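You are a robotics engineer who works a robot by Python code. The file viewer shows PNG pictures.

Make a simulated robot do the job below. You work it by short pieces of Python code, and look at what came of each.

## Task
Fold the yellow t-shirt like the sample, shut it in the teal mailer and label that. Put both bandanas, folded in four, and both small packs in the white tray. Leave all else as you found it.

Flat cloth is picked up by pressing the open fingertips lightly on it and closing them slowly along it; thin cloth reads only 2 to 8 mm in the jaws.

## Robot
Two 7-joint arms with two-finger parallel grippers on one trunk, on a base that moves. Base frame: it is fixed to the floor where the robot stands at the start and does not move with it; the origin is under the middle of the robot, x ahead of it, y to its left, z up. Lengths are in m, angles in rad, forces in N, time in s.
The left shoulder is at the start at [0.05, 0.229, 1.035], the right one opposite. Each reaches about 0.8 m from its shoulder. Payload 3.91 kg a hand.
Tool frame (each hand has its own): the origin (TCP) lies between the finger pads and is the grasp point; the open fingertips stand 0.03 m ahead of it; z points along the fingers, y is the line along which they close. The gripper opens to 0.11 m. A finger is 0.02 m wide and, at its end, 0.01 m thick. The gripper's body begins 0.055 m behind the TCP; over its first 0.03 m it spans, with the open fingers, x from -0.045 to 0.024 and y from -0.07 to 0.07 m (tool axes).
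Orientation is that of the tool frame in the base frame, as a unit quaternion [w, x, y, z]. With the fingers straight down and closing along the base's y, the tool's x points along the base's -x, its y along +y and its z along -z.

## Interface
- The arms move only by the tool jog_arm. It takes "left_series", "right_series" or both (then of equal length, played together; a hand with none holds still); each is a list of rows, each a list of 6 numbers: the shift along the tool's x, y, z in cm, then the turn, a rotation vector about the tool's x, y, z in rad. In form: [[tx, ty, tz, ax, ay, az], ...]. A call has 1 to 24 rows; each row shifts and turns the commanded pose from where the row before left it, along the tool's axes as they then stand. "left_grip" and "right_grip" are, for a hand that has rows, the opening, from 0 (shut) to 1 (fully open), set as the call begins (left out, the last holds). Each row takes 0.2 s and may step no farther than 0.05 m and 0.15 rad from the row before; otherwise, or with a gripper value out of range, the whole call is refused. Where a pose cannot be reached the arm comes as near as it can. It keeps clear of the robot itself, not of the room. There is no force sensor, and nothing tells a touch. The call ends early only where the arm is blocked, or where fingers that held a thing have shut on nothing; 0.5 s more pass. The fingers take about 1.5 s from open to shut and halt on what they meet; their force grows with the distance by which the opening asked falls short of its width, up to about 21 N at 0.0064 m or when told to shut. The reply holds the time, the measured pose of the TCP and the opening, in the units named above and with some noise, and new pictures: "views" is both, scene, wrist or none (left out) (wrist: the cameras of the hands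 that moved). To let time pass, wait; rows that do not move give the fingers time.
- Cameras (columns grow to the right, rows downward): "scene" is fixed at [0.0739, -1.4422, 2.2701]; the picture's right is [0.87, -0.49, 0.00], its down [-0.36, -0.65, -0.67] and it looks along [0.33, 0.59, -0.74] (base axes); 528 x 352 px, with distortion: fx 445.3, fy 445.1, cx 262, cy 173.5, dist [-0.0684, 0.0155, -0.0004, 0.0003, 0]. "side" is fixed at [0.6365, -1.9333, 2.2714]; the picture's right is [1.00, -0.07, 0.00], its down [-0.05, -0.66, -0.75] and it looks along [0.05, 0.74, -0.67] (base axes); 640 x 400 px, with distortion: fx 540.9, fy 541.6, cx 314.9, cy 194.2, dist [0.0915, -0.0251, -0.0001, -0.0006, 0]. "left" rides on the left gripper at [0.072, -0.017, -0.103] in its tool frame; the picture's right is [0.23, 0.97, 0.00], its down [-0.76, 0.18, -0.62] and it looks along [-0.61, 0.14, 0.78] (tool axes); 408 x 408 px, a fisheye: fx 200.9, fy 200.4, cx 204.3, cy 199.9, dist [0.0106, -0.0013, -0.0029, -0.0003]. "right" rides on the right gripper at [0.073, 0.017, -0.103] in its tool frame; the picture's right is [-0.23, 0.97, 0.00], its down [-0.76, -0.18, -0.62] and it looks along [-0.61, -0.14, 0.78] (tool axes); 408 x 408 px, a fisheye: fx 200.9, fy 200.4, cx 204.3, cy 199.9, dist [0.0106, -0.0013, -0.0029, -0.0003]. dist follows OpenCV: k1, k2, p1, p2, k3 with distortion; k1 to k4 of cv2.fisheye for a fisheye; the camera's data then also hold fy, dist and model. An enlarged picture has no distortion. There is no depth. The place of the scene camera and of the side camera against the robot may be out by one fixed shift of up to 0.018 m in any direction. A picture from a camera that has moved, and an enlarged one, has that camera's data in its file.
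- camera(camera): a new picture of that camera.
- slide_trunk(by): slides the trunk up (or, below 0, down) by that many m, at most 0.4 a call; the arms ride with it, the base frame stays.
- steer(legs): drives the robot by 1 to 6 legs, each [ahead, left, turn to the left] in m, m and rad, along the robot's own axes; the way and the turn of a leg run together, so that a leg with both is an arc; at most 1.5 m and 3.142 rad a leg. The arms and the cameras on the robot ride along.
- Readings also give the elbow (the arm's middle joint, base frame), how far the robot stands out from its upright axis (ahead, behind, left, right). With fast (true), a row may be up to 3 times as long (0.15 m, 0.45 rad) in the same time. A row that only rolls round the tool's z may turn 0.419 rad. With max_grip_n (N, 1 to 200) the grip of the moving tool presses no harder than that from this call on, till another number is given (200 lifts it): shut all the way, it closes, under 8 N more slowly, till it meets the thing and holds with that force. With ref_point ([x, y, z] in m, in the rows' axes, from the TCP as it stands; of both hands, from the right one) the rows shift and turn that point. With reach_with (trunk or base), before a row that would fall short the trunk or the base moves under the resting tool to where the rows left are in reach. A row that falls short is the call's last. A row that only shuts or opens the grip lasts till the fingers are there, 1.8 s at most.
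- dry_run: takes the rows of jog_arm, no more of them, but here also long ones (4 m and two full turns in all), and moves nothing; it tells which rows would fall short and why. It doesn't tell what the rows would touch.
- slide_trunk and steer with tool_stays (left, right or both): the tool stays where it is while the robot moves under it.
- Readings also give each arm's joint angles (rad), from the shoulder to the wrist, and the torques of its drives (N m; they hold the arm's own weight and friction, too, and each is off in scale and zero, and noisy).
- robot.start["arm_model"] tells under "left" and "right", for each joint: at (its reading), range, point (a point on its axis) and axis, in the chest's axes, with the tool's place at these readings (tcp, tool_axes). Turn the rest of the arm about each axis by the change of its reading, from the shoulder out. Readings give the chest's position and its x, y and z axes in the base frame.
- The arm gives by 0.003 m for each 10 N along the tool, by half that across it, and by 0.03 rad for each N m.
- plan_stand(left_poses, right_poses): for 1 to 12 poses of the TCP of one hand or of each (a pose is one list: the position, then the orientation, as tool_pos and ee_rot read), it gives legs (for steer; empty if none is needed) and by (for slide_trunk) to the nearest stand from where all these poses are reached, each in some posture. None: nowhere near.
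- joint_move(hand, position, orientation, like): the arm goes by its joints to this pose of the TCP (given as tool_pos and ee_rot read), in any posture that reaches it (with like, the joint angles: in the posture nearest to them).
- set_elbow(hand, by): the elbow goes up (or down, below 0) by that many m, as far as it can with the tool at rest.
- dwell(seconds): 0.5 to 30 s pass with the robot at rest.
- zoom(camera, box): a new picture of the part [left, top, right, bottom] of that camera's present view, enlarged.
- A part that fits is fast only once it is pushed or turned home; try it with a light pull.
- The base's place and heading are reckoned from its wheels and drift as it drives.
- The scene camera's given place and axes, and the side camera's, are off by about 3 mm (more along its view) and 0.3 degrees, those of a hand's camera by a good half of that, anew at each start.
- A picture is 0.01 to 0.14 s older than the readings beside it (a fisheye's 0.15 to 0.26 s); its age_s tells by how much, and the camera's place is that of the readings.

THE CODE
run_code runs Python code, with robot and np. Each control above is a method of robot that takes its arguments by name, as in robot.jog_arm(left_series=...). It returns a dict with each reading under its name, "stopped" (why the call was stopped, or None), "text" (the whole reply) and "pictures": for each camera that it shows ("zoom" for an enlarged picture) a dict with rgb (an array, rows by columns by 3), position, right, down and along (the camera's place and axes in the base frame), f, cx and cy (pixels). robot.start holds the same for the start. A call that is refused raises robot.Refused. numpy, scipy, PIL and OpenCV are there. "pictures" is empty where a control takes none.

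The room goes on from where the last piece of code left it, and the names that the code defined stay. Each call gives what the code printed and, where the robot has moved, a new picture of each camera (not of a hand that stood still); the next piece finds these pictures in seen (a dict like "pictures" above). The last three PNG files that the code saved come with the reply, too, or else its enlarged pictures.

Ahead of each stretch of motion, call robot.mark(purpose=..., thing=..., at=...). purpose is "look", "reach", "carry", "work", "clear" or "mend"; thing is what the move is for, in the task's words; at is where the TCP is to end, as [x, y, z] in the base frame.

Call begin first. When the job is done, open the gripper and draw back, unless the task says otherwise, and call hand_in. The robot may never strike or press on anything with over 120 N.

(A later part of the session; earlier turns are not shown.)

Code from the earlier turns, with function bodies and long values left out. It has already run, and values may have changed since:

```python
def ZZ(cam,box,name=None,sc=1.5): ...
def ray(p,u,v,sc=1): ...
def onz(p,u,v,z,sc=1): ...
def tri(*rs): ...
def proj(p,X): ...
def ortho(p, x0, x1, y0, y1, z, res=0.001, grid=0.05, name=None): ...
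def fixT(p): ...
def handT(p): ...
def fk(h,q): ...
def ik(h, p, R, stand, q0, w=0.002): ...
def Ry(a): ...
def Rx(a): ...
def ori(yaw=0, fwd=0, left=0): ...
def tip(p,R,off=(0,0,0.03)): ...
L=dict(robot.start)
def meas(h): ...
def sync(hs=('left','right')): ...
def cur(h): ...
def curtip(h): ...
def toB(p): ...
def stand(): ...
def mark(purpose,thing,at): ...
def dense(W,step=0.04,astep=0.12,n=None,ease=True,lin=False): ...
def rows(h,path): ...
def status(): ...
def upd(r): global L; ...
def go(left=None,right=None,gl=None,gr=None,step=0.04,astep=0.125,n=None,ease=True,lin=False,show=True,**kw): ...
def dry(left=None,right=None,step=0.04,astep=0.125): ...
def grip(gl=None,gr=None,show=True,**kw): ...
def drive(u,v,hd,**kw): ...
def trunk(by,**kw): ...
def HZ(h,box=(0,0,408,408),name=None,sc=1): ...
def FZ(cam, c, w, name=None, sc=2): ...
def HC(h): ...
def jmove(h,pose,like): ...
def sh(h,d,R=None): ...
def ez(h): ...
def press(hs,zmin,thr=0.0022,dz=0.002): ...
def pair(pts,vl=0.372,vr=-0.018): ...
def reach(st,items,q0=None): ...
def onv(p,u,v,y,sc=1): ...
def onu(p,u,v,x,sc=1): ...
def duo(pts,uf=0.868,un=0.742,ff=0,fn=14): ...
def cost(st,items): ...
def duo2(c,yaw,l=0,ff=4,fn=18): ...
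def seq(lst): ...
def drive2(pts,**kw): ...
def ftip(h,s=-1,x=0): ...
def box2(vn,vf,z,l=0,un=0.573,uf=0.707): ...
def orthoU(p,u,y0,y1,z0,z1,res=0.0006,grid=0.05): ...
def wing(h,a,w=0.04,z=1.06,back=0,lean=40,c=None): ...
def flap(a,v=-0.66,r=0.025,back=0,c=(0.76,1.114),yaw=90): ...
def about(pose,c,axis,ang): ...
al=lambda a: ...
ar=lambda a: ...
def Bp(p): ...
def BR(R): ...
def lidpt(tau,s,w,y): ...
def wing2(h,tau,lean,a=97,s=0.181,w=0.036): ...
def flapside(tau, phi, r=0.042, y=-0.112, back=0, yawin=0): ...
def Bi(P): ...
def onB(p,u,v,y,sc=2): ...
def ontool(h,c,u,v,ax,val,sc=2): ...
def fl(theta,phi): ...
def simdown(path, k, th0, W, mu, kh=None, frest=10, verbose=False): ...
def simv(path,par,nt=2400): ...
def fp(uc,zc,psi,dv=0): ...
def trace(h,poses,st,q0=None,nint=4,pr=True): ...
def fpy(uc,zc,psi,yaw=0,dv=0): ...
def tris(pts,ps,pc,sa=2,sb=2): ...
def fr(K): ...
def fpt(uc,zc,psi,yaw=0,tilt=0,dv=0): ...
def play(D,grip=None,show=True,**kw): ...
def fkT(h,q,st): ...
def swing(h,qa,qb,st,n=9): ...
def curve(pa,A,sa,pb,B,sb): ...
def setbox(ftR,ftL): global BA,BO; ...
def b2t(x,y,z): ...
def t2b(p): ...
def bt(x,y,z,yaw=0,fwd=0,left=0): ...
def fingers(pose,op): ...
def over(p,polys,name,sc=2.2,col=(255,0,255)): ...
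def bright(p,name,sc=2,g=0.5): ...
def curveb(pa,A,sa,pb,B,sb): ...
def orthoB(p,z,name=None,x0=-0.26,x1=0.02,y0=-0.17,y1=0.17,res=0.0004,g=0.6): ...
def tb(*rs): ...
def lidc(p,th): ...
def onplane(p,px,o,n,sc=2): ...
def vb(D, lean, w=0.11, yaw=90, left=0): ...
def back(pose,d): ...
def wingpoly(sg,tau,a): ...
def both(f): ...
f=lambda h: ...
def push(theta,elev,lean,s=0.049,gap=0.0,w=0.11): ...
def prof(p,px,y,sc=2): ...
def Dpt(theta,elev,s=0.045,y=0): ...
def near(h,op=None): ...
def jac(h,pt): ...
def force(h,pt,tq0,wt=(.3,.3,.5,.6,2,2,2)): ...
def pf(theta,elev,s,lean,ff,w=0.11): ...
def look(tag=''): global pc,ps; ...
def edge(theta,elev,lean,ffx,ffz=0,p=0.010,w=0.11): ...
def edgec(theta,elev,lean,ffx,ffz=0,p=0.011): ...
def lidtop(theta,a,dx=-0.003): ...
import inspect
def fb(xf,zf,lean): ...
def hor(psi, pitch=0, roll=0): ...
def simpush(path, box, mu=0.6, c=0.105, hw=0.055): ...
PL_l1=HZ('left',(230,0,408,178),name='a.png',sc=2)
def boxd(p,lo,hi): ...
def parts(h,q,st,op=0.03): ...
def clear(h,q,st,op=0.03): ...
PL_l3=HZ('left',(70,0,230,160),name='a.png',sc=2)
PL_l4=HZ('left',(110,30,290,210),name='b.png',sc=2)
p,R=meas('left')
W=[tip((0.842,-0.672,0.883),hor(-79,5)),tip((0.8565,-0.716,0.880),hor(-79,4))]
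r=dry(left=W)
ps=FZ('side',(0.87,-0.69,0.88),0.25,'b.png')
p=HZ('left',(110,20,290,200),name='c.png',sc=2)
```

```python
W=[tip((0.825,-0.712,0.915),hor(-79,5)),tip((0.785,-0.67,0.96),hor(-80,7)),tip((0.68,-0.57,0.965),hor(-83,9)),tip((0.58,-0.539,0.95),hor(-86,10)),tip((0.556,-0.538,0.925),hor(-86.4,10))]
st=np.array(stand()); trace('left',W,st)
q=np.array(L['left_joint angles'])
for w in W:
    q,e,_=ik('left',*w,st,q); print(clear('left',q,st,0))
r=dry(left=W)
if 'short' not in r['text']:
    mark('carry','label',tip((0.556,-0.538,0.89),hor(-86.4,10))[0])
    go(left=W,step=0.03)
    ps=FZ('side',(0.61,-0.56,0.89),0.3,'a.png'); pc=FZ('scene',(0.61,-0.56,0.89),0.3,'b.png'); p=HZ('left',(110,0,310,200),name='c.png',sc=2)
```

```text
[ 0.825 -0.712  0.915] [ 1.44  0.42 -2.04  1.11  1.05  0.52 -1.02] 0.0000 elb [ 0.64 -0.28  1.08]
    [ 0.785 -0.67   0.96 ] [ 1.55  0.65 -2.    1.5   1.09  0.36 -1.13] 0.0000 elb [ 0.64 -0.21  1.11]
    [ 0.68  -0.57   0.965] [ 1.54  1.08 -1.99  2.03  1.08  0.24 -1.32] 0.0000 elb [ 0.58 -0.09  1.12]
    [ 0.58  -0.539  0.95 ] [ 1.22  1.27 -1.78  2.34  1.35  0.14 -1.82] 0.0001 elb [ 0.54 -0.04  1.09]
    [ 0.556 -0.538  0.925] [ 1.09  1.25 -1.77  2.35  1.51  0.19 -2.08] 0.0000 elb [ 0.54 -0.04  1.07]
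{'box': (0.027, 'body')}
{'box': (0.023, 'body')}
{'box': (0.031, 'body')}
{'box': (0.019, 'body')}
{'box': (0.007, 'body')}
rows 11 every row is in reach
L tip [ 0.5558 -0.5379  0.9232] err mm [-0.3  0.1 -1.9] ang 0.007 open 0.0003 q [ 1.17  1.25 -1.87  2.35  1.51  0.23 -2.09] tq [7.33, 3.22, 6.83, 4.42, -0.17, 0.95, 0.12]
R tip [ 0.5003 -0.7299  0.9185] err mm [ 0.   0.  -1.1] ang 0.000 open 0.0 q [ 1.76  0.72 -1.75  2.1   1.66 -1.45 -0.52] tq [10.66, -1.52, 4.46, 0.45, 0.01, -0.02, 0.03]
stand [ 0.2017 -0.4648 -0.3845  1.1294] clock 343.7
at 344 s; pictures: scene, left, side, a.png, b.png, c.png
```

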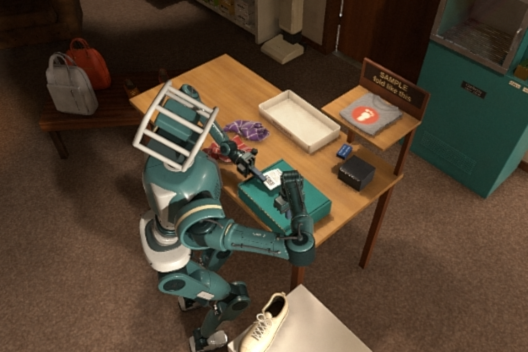

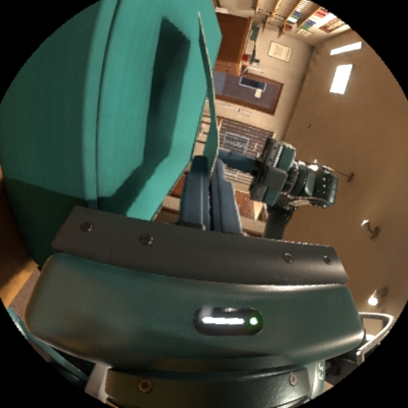

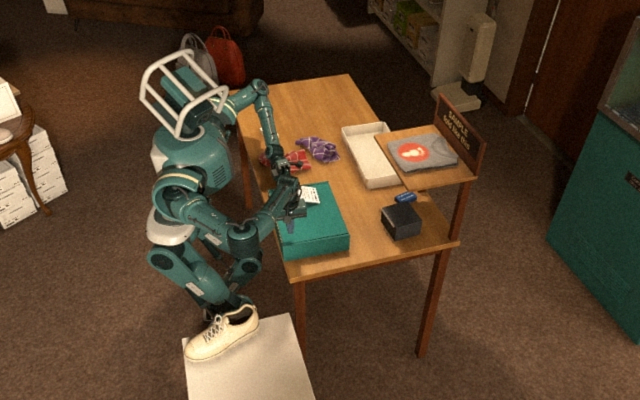

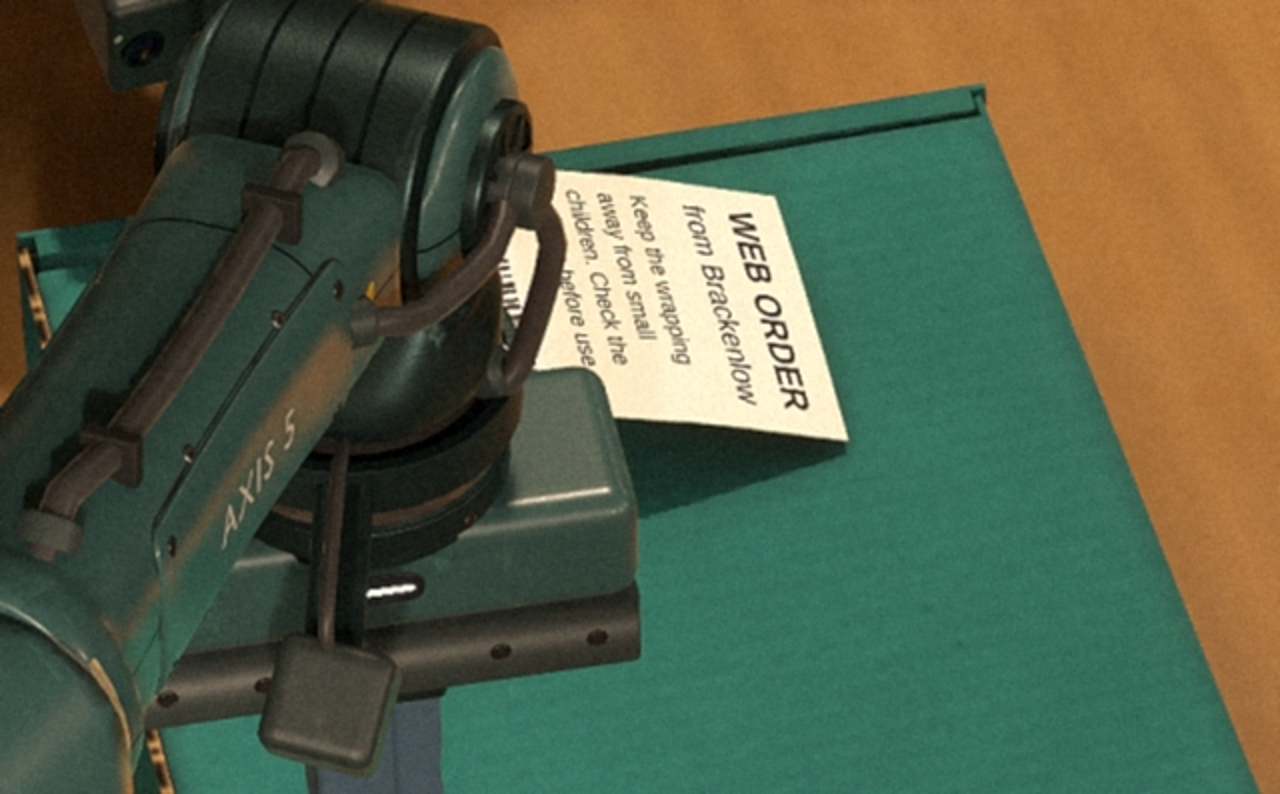

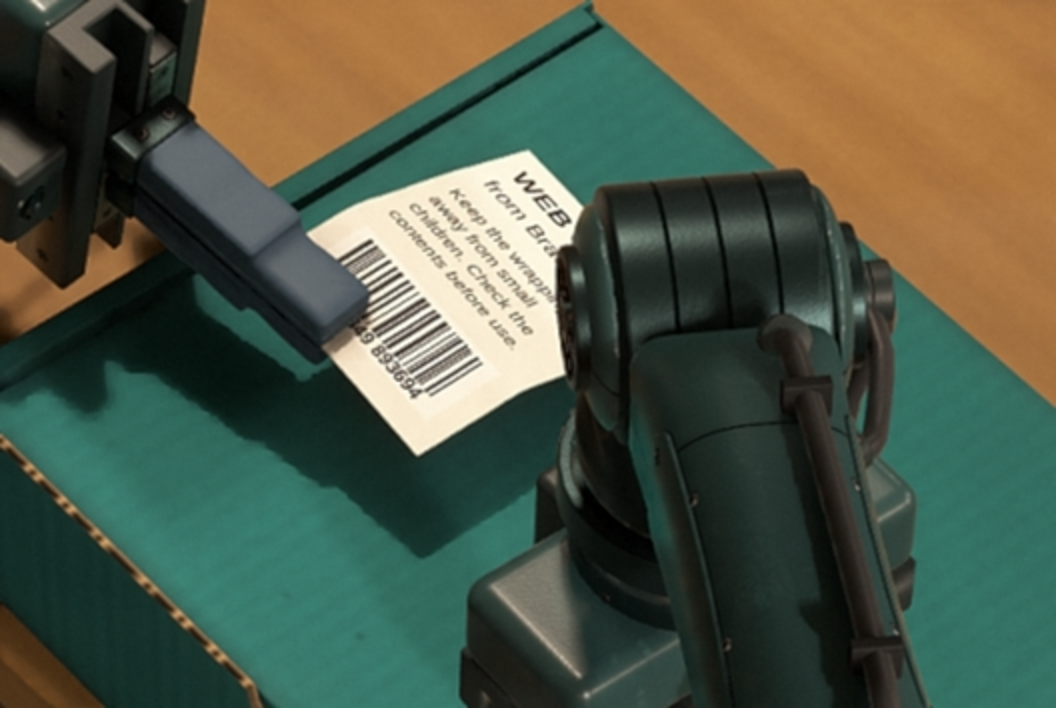

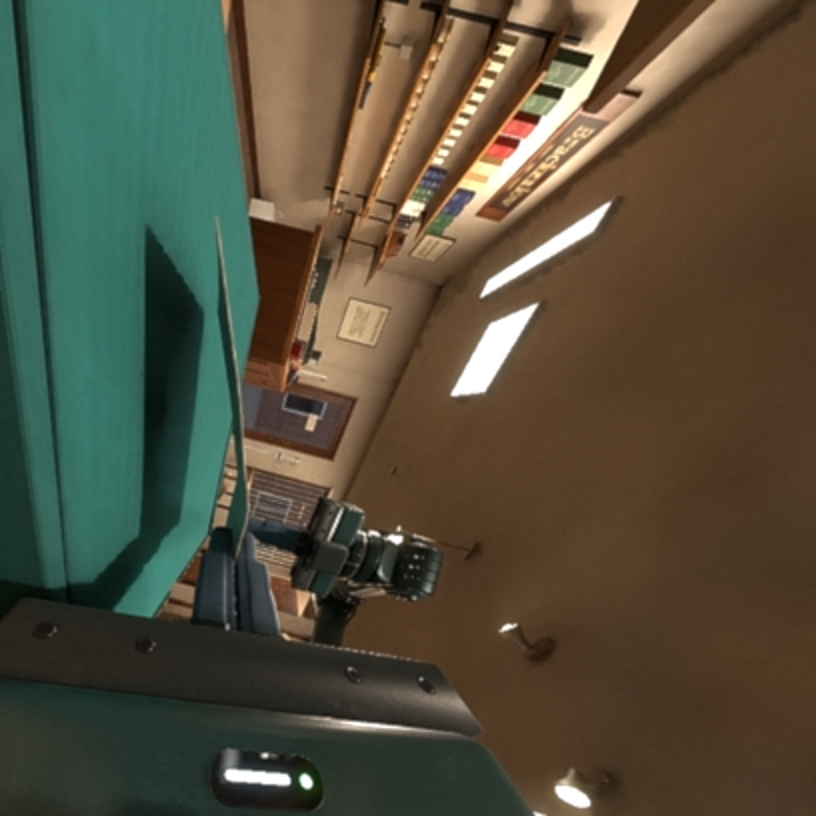

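```python
fl=tri(ray(ps,775,197,2),ray(pc,528,150,2),ray(p,217,217,2)); print(fl)
print('fr',onz(ps,848,441,0.880,2),'nr',onz(pc,418,456,0.915,2))
print('box bl',onz(ps,984,86,0.877,2),'fl',onz(ps,18,233,0.877,2),'bl sc',onz(pc,592,1,0.877,2))
st=np.array(stand())
trace('right',[tip((0.58,-0.66,0.925),ori(87)),tip((0.635,-0.555,0.90),ori(87)),tip((0.635,-0.555,0.879),ori(87)),tip((0.56,-0.545,0.879),ori(87))],st)
```

```text
(array([ 0.657 , -0.5098,  0.9001]), np.float64(0.0011))
fr [ 0.6559 -0.5782  0.88  ] nr [ 0.547 -0.583  0.915]
box bl [ 0.7263 -0.4601  0.877 ] fl [ 0.4843 -0.4472  0.877 ] bl sc [ 0.7285 -0.4607  0.877 ]
    [ 0.58  -0.66   0.925] [ 1.74  0.38 -1.72  1.76  1.71 -1.46 -0.55] 0.0000 elb [ 0.4  -0.9   1.18]
    [ 0.635 -0.555  0.9  ] [ 1.67  0.   -1.72  1.39  1.69 -1.44 -0.53] 0.0000 elb [ 0.46 -0.79  1.16]
    [ 0.635 -0.555  0.879] [ 1.63 -0.   -1.75  1.39  1.67 -1.41 -0.52] 0.0000 elb [ 0.46 -0.79  1.15]
    [ 0.56  -0.545  0.879] [ 1.66  0.08 -1.76  1.73  1.64 -1.38 -0.27] 0.0000 elb [ 0.45 -0.82  1.15]
at 344 s; pictures: none, as the robot has not moved
```

```python
WL=[tip((0.555,-0.537,0.912),hor(-87,8)),tip((0.553,-0.536,0.897),hor(-87,7)),tip((0.5525,-0.536,0.893),hor(-87,7))]
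WR=[tip((0.56,-0.675,0.925),ori(87)),tip((0.622,-0.58,0.915),ori(87)),tip((0.638,-0.549,0.89),ori(87))]
r=dry(left=WL,right=WR)
if 'short' not in r['text']:
    mark('work','label',WR[-1][0])
    go(left=WL,right=WR,step=0.025)
    go(right=[tip((0.638,-0.549,0.878),ori(87))],step=0.006,show=False)
    press(['right'],0.872,thr=0.0025)
    status()
    ps=FZ('side',(0.61,-0.54,0.89),0.3,'a.png'); pr=HZ('right',(100,60,300,260),name='b.png',sc=2); p=HZ('left',(110,0,310,200),name='c.png',sc=2)
```

```text
rows 7 every row is in reach
L tip [ 0.5531 -0.5365  0.8927] err mm [ 0.7 -0.5 -0.3] ang 0.005 open 0.0003 q [ 1.14  1.2  -1.96  2.26  1.25  0.36 -1.9 ] tq [5.87, 4.28, 5.64, 3.59, -0.13, 0.31, 0.12]
R tip [ 0.6385 -0.5491  0.8882] err mm [ 0.5  0.  -1.8] ang 0.005 open 0.0 q [ 1.66 -0.04 -1.74  1.36  1.7  -1.43 -0.53] tq [13.22, -0.1, 4.67, 0.64, -0.06, 0.07, 0.02]
stand [ 0.2017 -0.4648 -0.3845  1.1263] clock 346.3
L tip [ 0.5537 -0.5362  0.8931] err mm [ 1.1 -0.2 -0.2] ang 0.009 open 0.0009 q [ 1.13  1.2  -1.96  2.26  1.26  0.37 -1.91] tq [4.48, 3.44, 4.99, 4.3, -0.09, -0.17, -0.14]
R tip [ 0.6381 -0.5488  0.8814] err mm [0.1 0.2 3.4] ang 0.002 open 0.0 q [ 1.65 -0.03 -1.74  1.36  1.68 -1.42 -0.52] tq [9.82, -0.75, 2.15, 0.47, -0.17, 0.4, 0.04]
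stand [ 0.2017 -0.4648 -0.3845  1.1264] clock 347.4
at 347 s; pictures: scene, right, left, side, a.png, b.png, c.png
```

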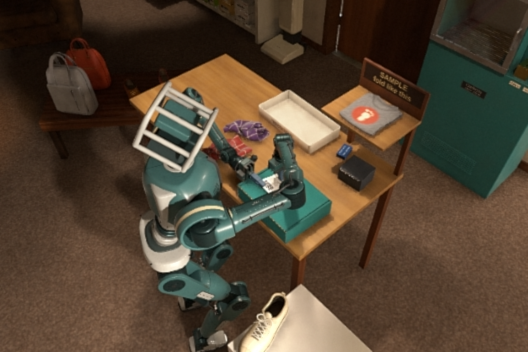

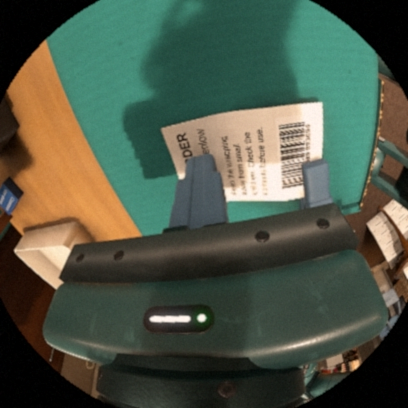

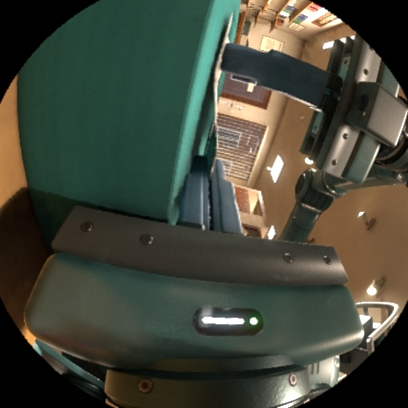

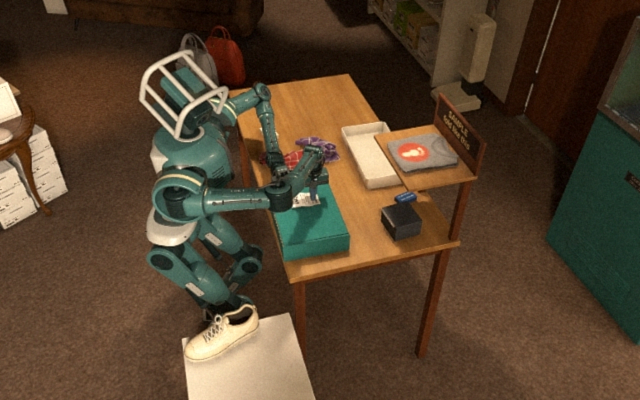

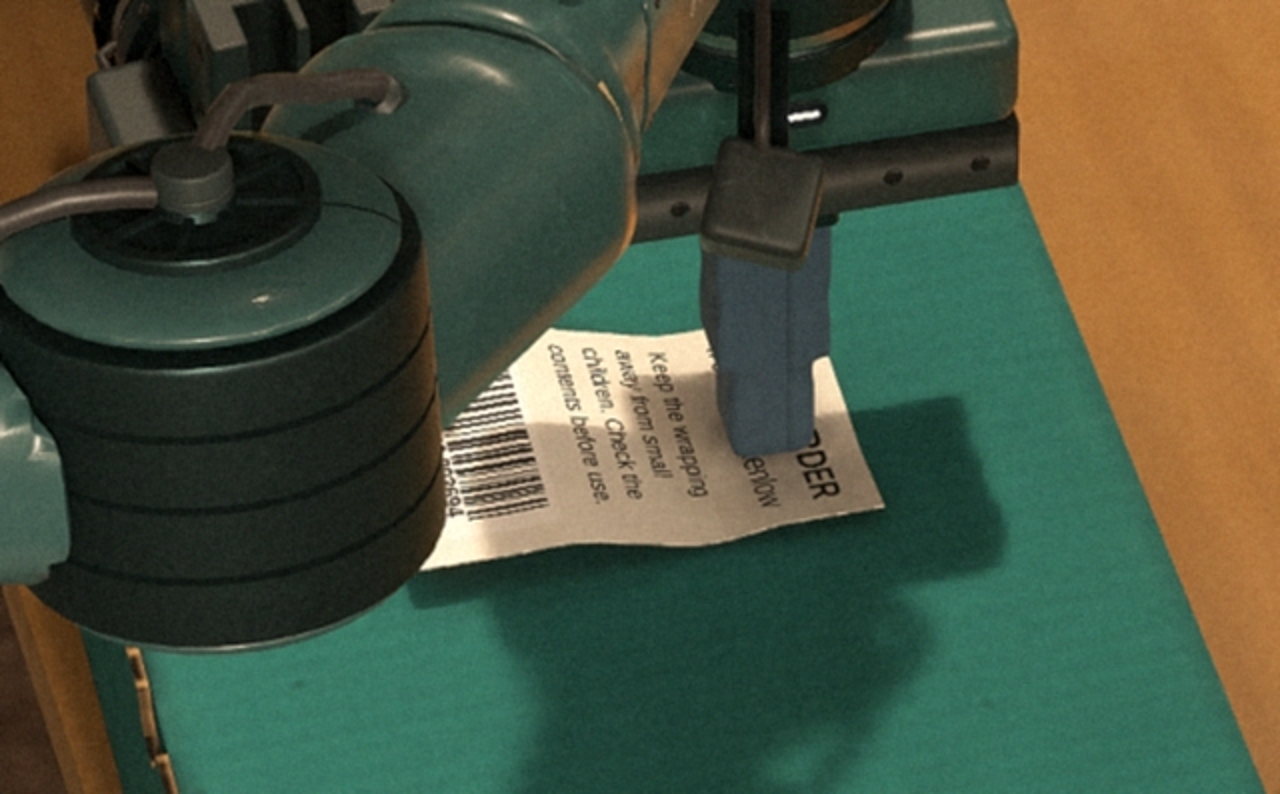

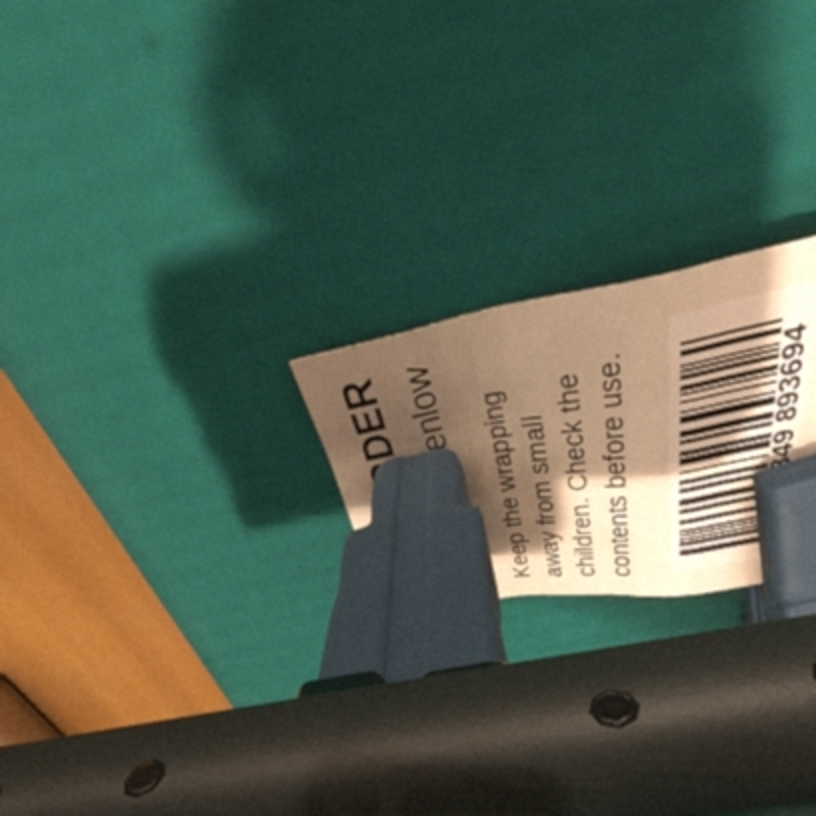

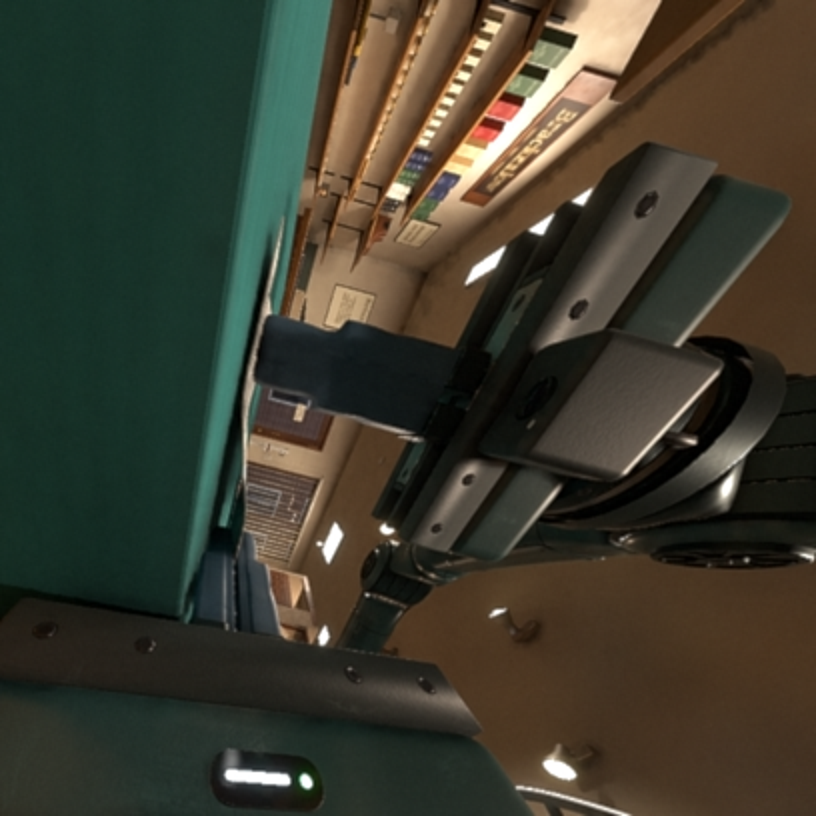

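```python
mark('clear','label',(0.55,-0.45,0.93))
go(left=[tip((0.5515,-0.535,0.902),hor(-87,8))],gl=0.016,n=3,show=False)
W=[tip((0.538,-0.515,0.904),hor(-87,9)),tip((0.535,-0.49,0.912),hor(-87,12)),tip((0.55,-0.465,0.94),hor(-87,16))]
r=dry(left=W)
if 'short' not in r['text']:
    go(left=W,step=0.02)
    ps=FZ('side',(0.61,-0.54,0.89),0.3,None); pr=HZ('right',(130,50,350,270),name='b.png',sc=2); p=HZ('left',(70,20,270,220),name='c.png',sc=2)
```

```text
rows 4 every row is in reach
L tip [ 0.5497 -0.4656  0.9386] err mm [-0.3 -0.6 -1.5] ang 0.006 open 0.0158 q [ 1.61  1.59 -2.23  2.45  0.04  0.19 -0.61] tq [3.09, -0.83, 6.53, 3.48, 0.19, 0.6, -0.04]
R tip [ 0.6381 -0.5489  0.8812] err mm [0.1 0.3 3.2] ang 0.008 open 0.0 q [ 1.64 -0.04 -1.75  1.36  1.68 -1.41 -0.52] tq [10.07, -0.87, 2.15, 0.36, -0.17, 0.35, 0.02]
stand [ 0.2017 -0.4648 -0.3845  1.1295] clock 350.2
at 350 s; pictures: scene, left, side, b.png, c.png
```

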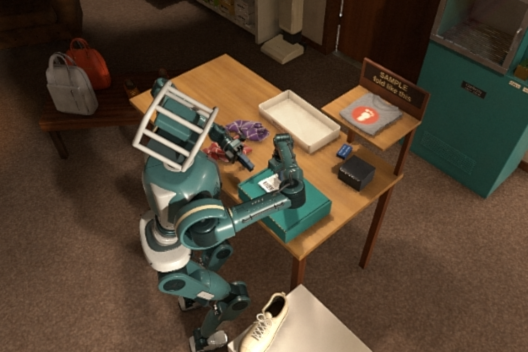

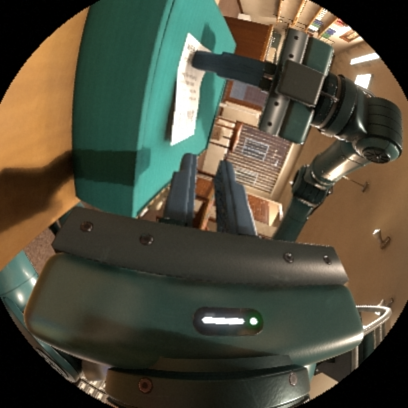

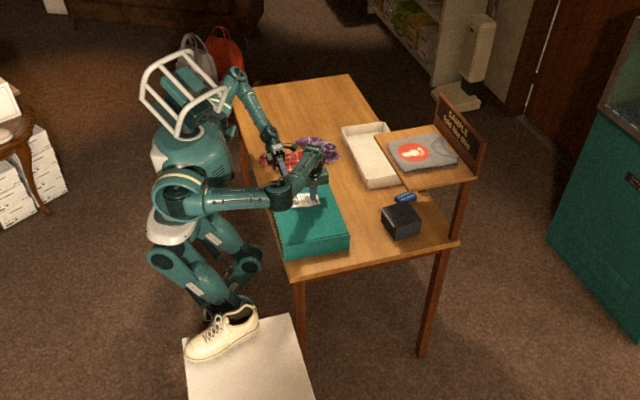

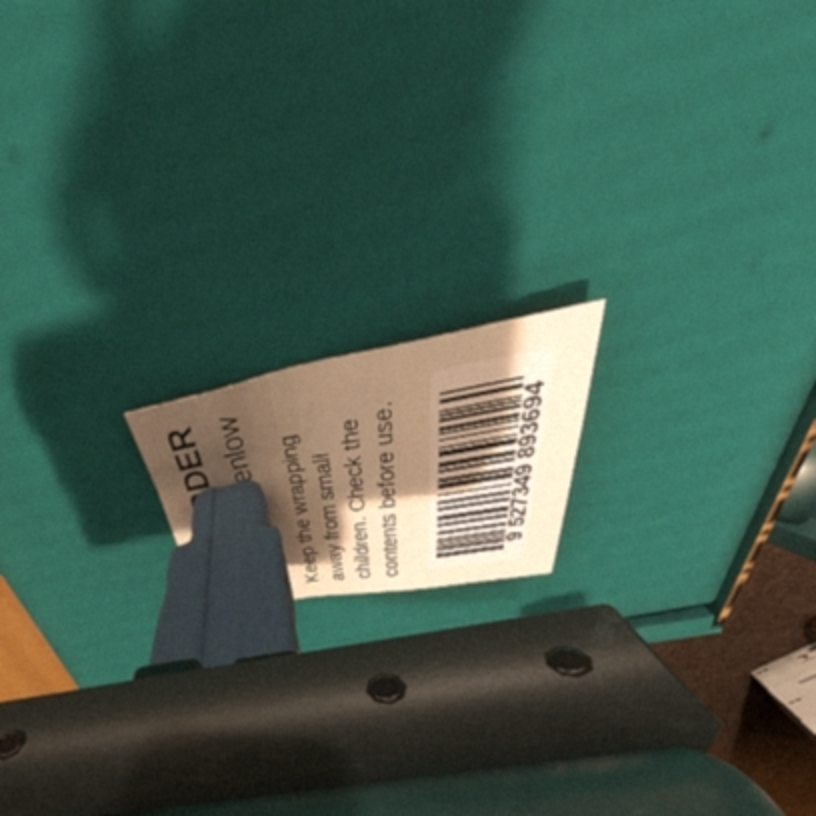

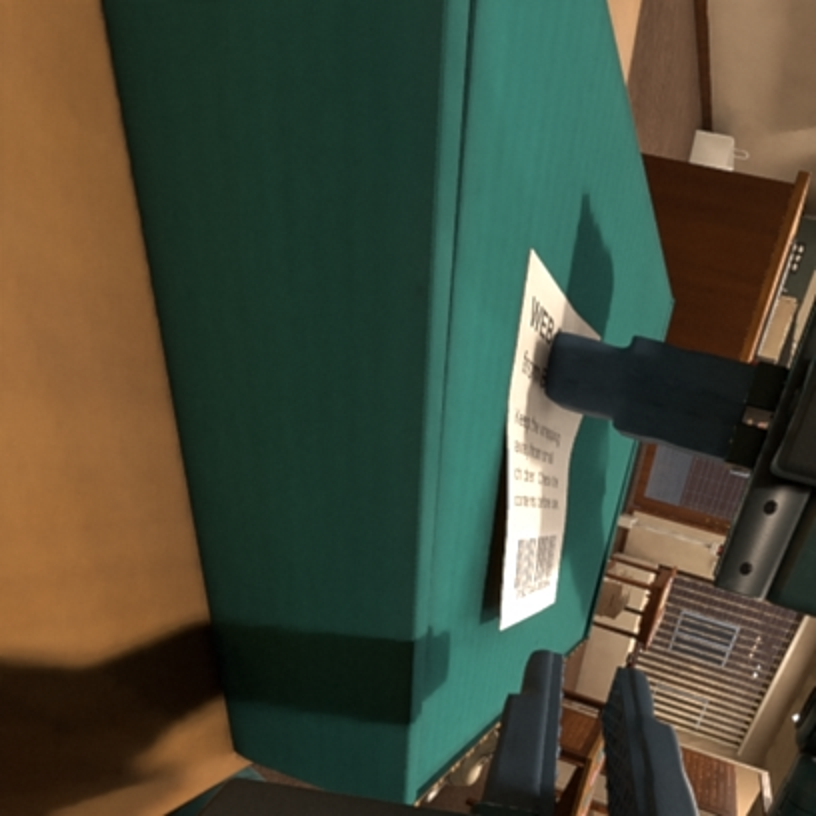

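```python
def dab(u,v,z=0.876,hop=0.894,yaw=87):
    a=curtip('right')
    go(right=[tip((a[0],a[1],hop-0.004),ori(yaw)),tip(((a[0]+u)/2,(a[1]+v)/2,hop),ori(yaw)),tip((u,v,hop-0.004),ori(yaw)),tip((u,v,z),ori(yaw))],step=0.012,show=False)
    print((u,v),'z',round(meas('right')[0][2]-0.03,4),'give',round(ez('right')*1000,1),L['right_joint torques'][:4])
mark('work','label',(0.562,-0.545,0.907))
dab(0.601,-0.547)
p=HZ('left',(110,30,250,170),name='a.png',sc=2)
dab(0.563,-0.545)
p=HZ('left',(110,30,250,170),name='b.png',sc=2); pr=HZ('right',(60,60,280,280),name='c.png',sc=2)
```

```text
(0.601, -0.547) z 0.8803 give 4.3 [8.38, -0.62, 1.79, 0.63]
(0.563, -0.545) z 0.8792 give 3.2 [8.51, -1.57, 1.59, 0.49]
at 354 s; pictures: scene, right, side, a.png, b.png, c.png
```

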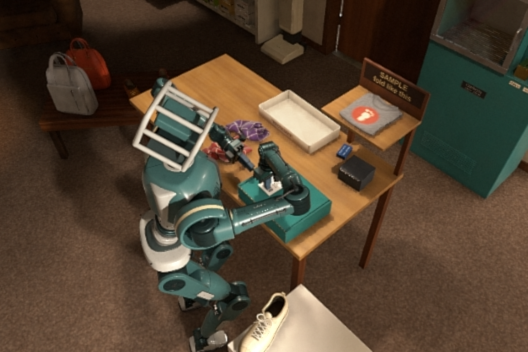

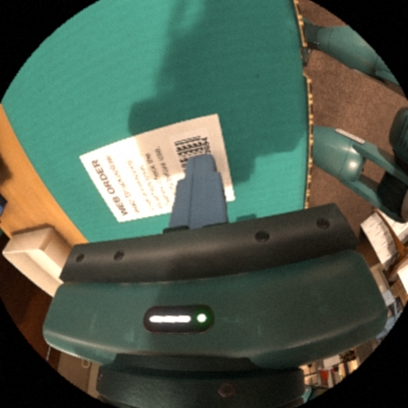

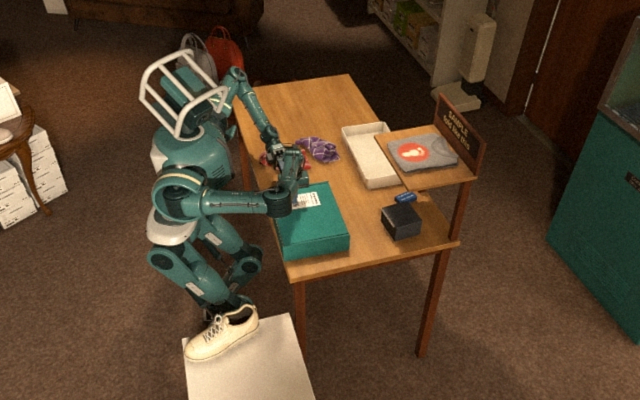

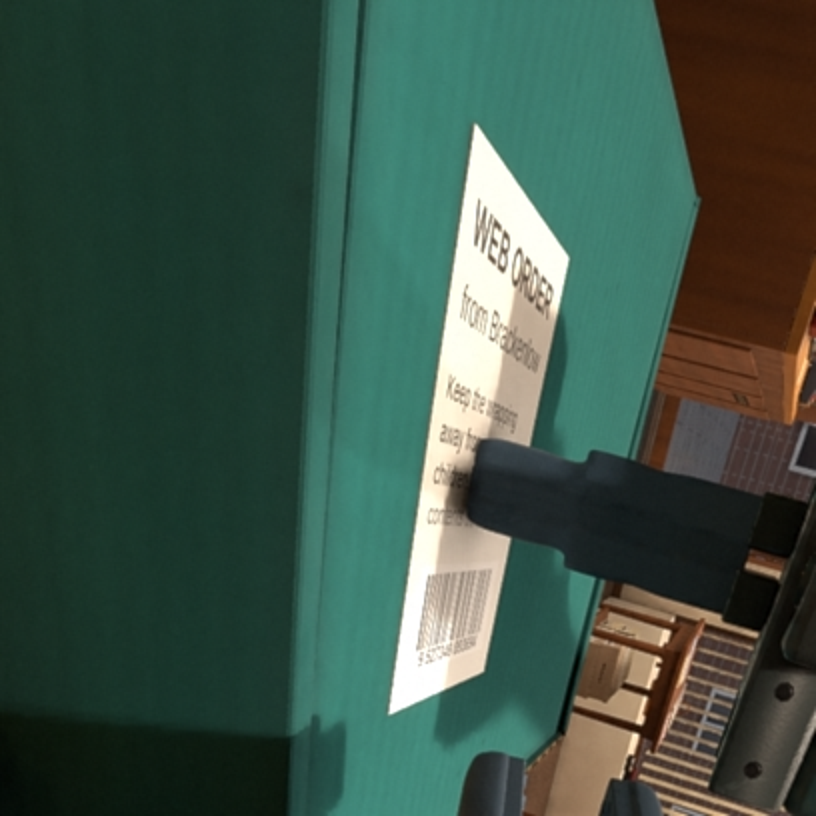

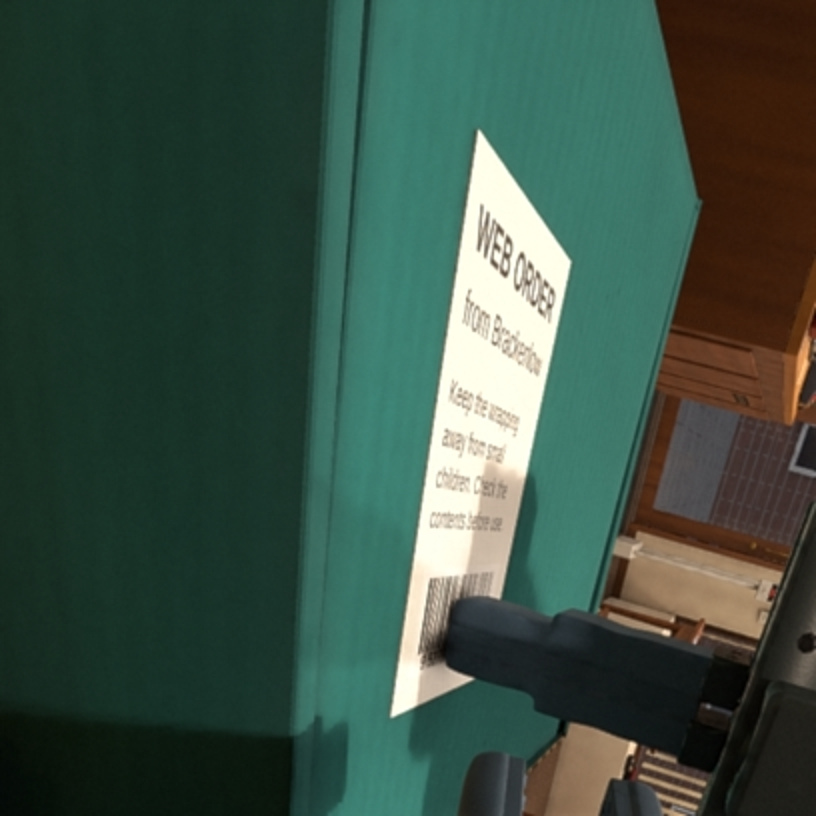

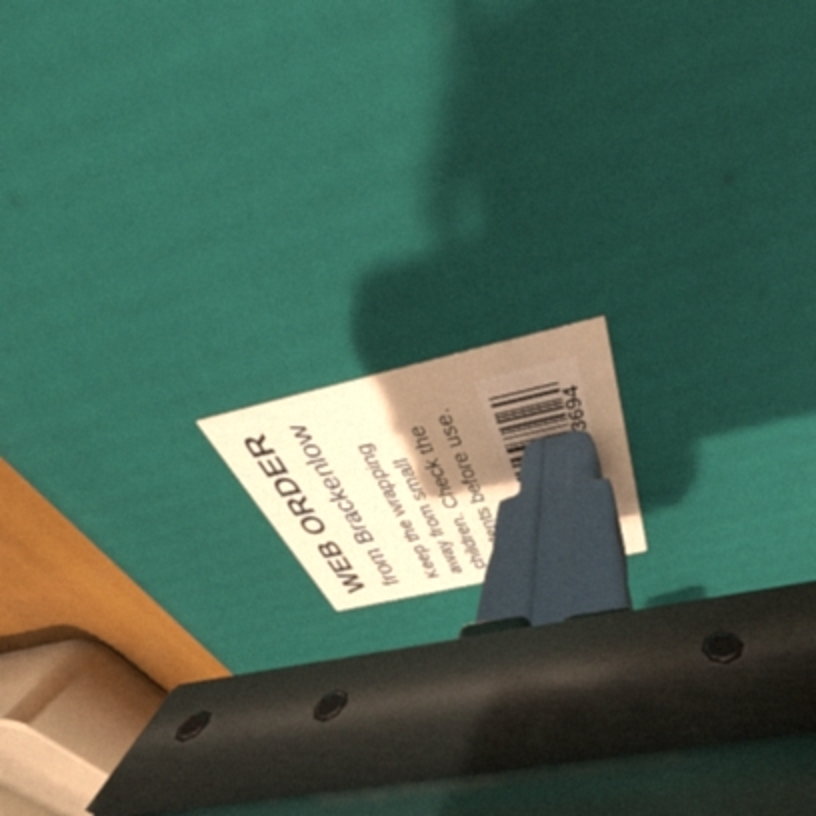

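```python
ps=FZ('side',(0.74,-0.15,0.81),0.6,'a.png'); pc=FZ('scene',(0.74,-0.15,0.81),0.6,'b.png')
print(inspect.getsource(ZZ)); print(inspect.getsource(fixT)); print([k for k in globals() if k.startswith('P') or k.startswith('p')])
```

```text
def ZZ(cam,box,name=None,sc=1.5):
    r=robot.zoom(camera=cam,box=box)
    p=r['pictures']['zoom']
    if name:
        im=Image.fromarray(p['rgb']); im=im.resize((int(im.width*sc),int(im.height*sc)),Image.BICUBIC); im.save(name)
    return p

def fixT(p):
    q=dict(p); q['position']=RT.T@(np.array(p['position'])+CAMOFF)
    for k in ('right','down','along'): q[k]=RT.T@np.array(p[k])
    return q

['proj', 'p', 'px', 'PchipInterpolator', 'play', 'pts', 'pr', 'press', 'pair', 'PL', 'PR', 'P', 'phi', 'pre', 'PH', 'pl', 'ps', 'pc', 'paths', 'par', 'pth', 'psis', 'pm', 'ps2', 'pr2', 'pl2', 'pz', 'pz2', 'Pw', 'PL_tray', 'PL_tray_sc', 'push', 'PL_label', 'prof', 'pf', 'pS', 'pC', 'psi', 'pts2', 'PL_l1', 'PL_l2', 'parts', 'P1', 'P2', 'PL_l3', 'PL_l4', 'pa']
at 354 s; pictures: a.png, b.png
```

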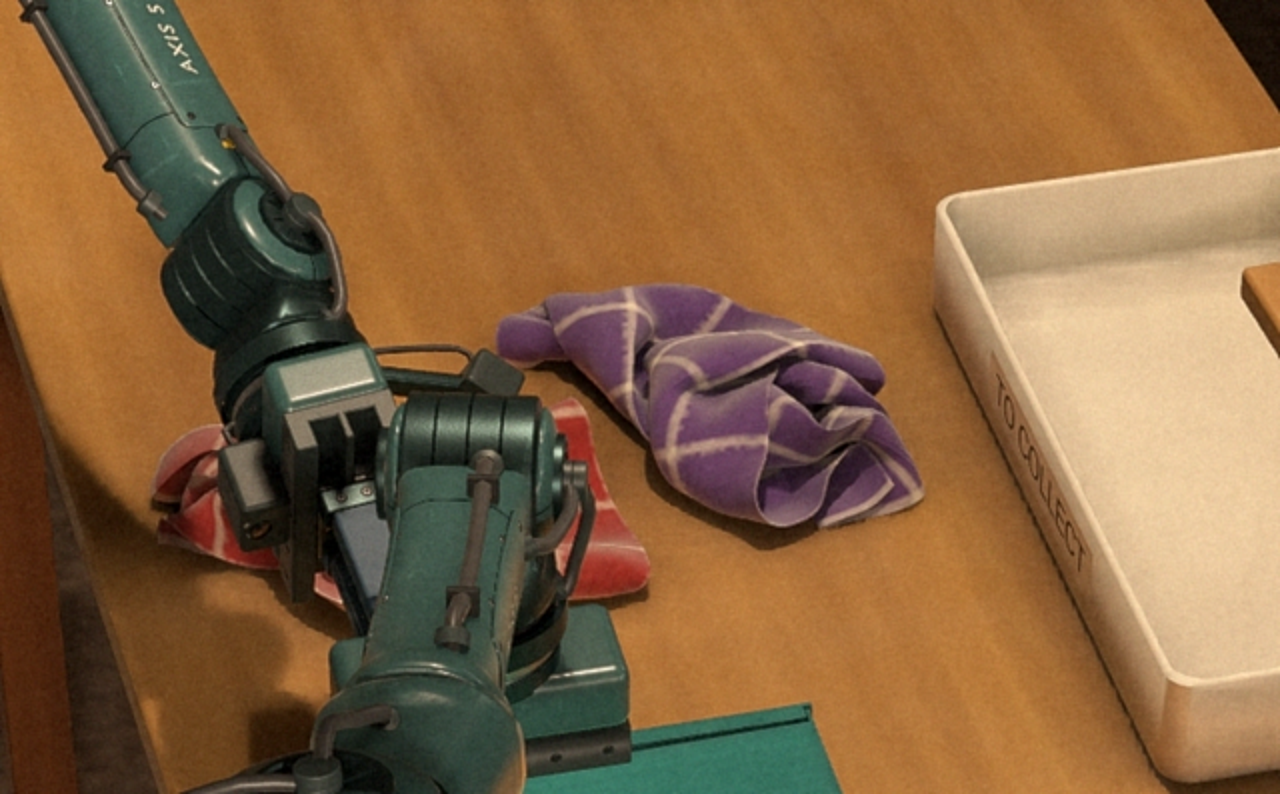

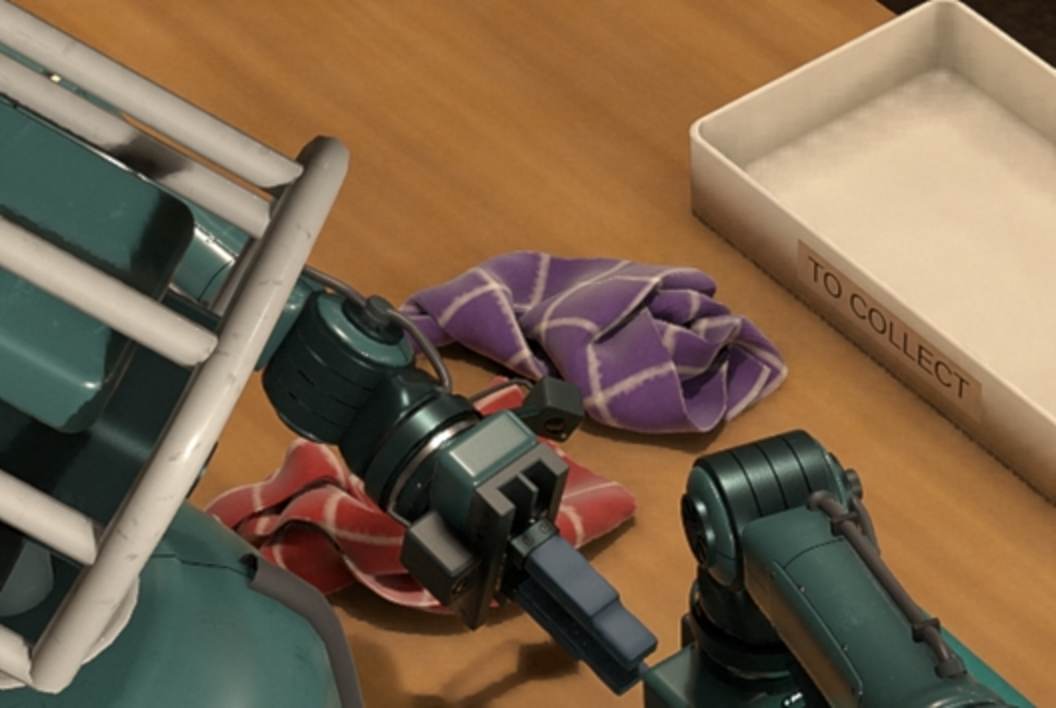

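```python
pS=FZ('side',(0.99,-0.58,0.82),0.3,'a.png'); pC=FZ('scene',(0.99,-0.58,0.82),0.3,'b.png')
pT=FZ('scene',(0.99,-0.29,0.83),0.55,'c.png')
```

```text
at 354 s; pictures: a.png, b.png, c.png
```

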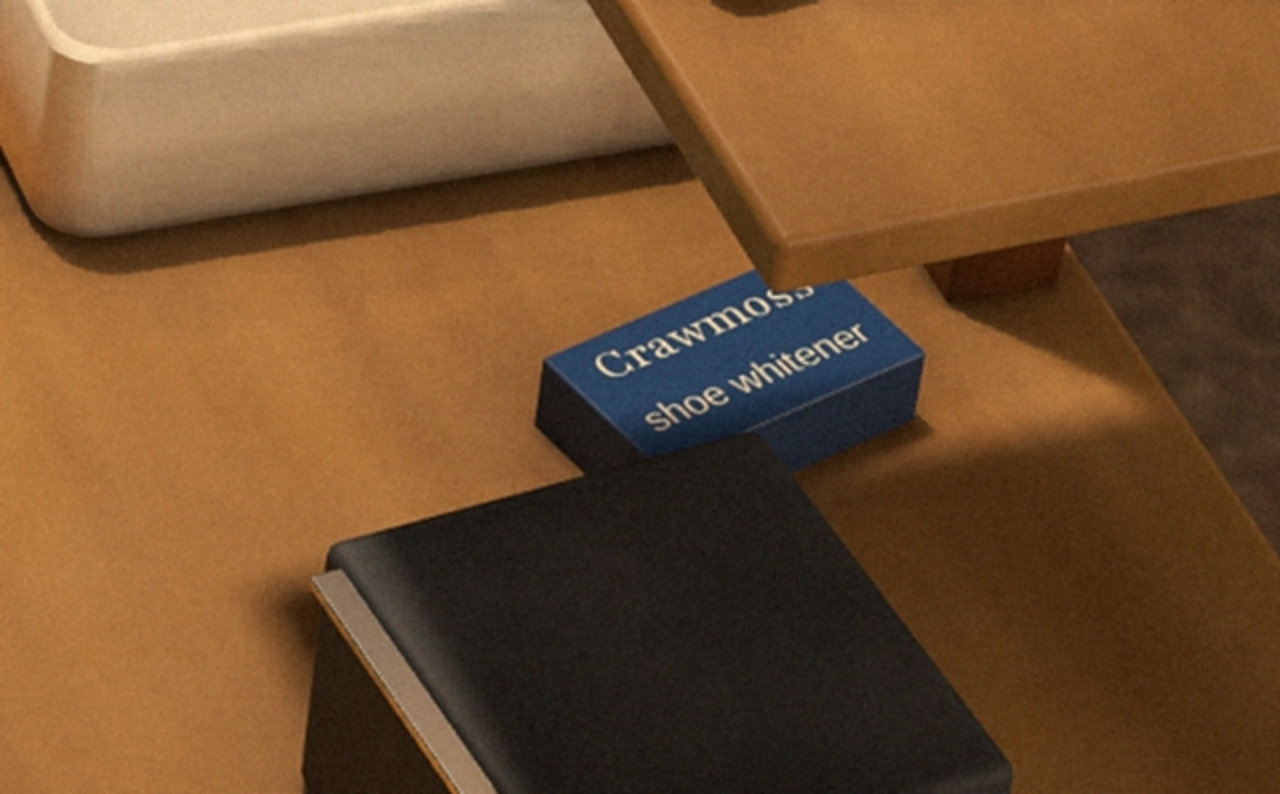

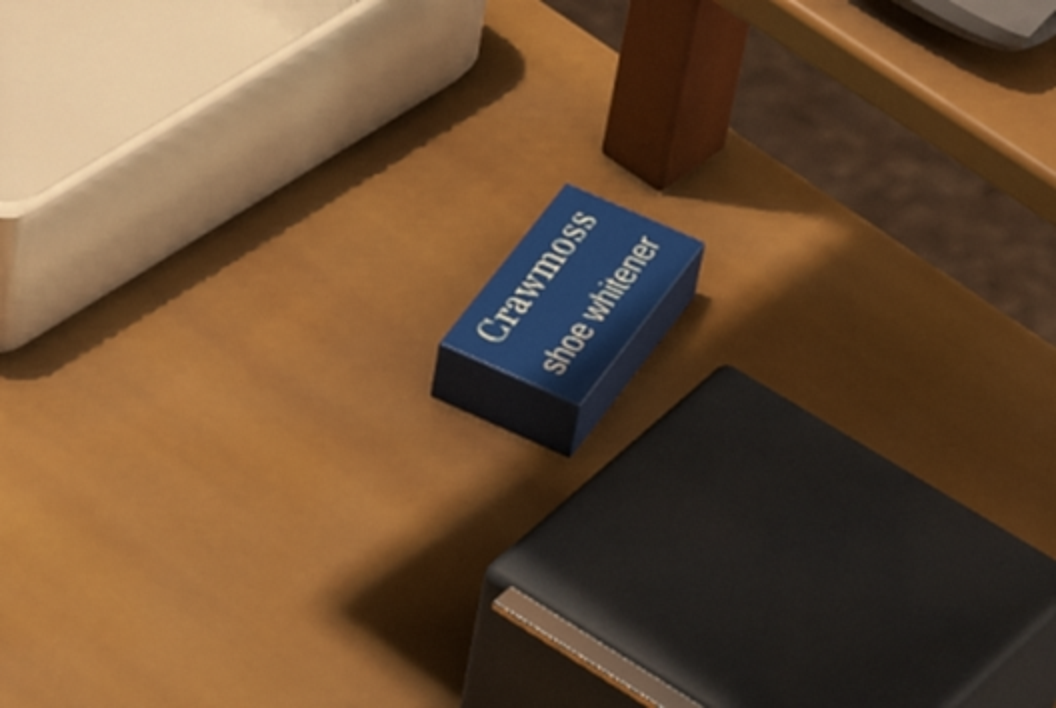

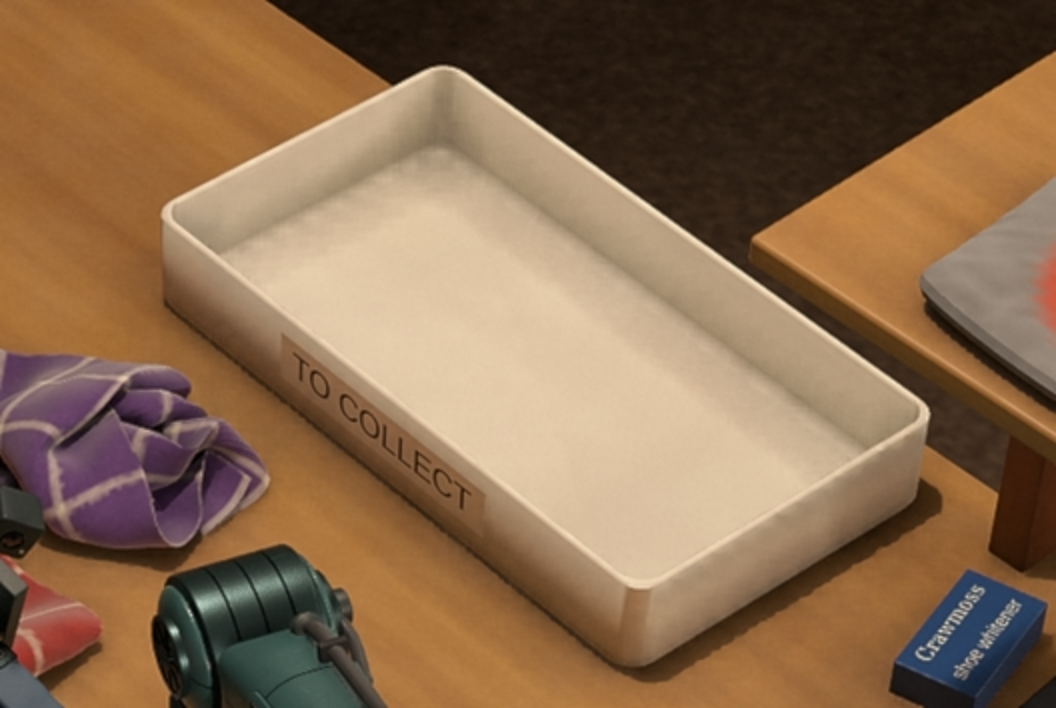

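```python
KB=tris({'nlt':((546,360),(439,346)),'frt':((924,354),(704,243)),'nlb':((536,425),(432,395)),'dispFL':((750,433),(724,366)),'dispNL':((330,548),(488,572))},pS,pC)
for k,px in {'nl':(439,346),'nr':(579,404),'fr':(704,243),'fl':(568,184)}.items(): print(k,onz(pC,*px,0.822,2).round(4))
print('shelf corner',onz(pT,750,240,1.105,2).round(3))
print(tri(ray(pS,100,58,2),ray(pT,640,584,2)))
ortho(pT,0.85,1.15,-0.52,-0.08,0.857,res=0.0005,name='a.png');
```

```text
nlt [ 0.9732 -0.5623  0.8206] 0.0004
frt [ 1.0588 -0.5854  0.8219] 0.0011
nlb [ 0.9724 -0.5634  0.8017] 0.0008
dispFL [ 0.9805 -0.6502  0.8737] 0.0011
dispNL [ 0.8767 -0.6587  0.8728] 0.0006
nl [ 0.9725 -0.5628  0.822 ]
nr [ 0.9849 -0.604   0.822 ]
fr [ 1.0601 -0.5846  0.822 ]
fl [ 1.0492 -0.5428  0.822 ]
shelf corner [ 0.881 -0.515  1.105]
(array([ 0.8983, -0.4606,  0.8481]), np.float64(0.0003))
at 354 s; pictures: a.png
```

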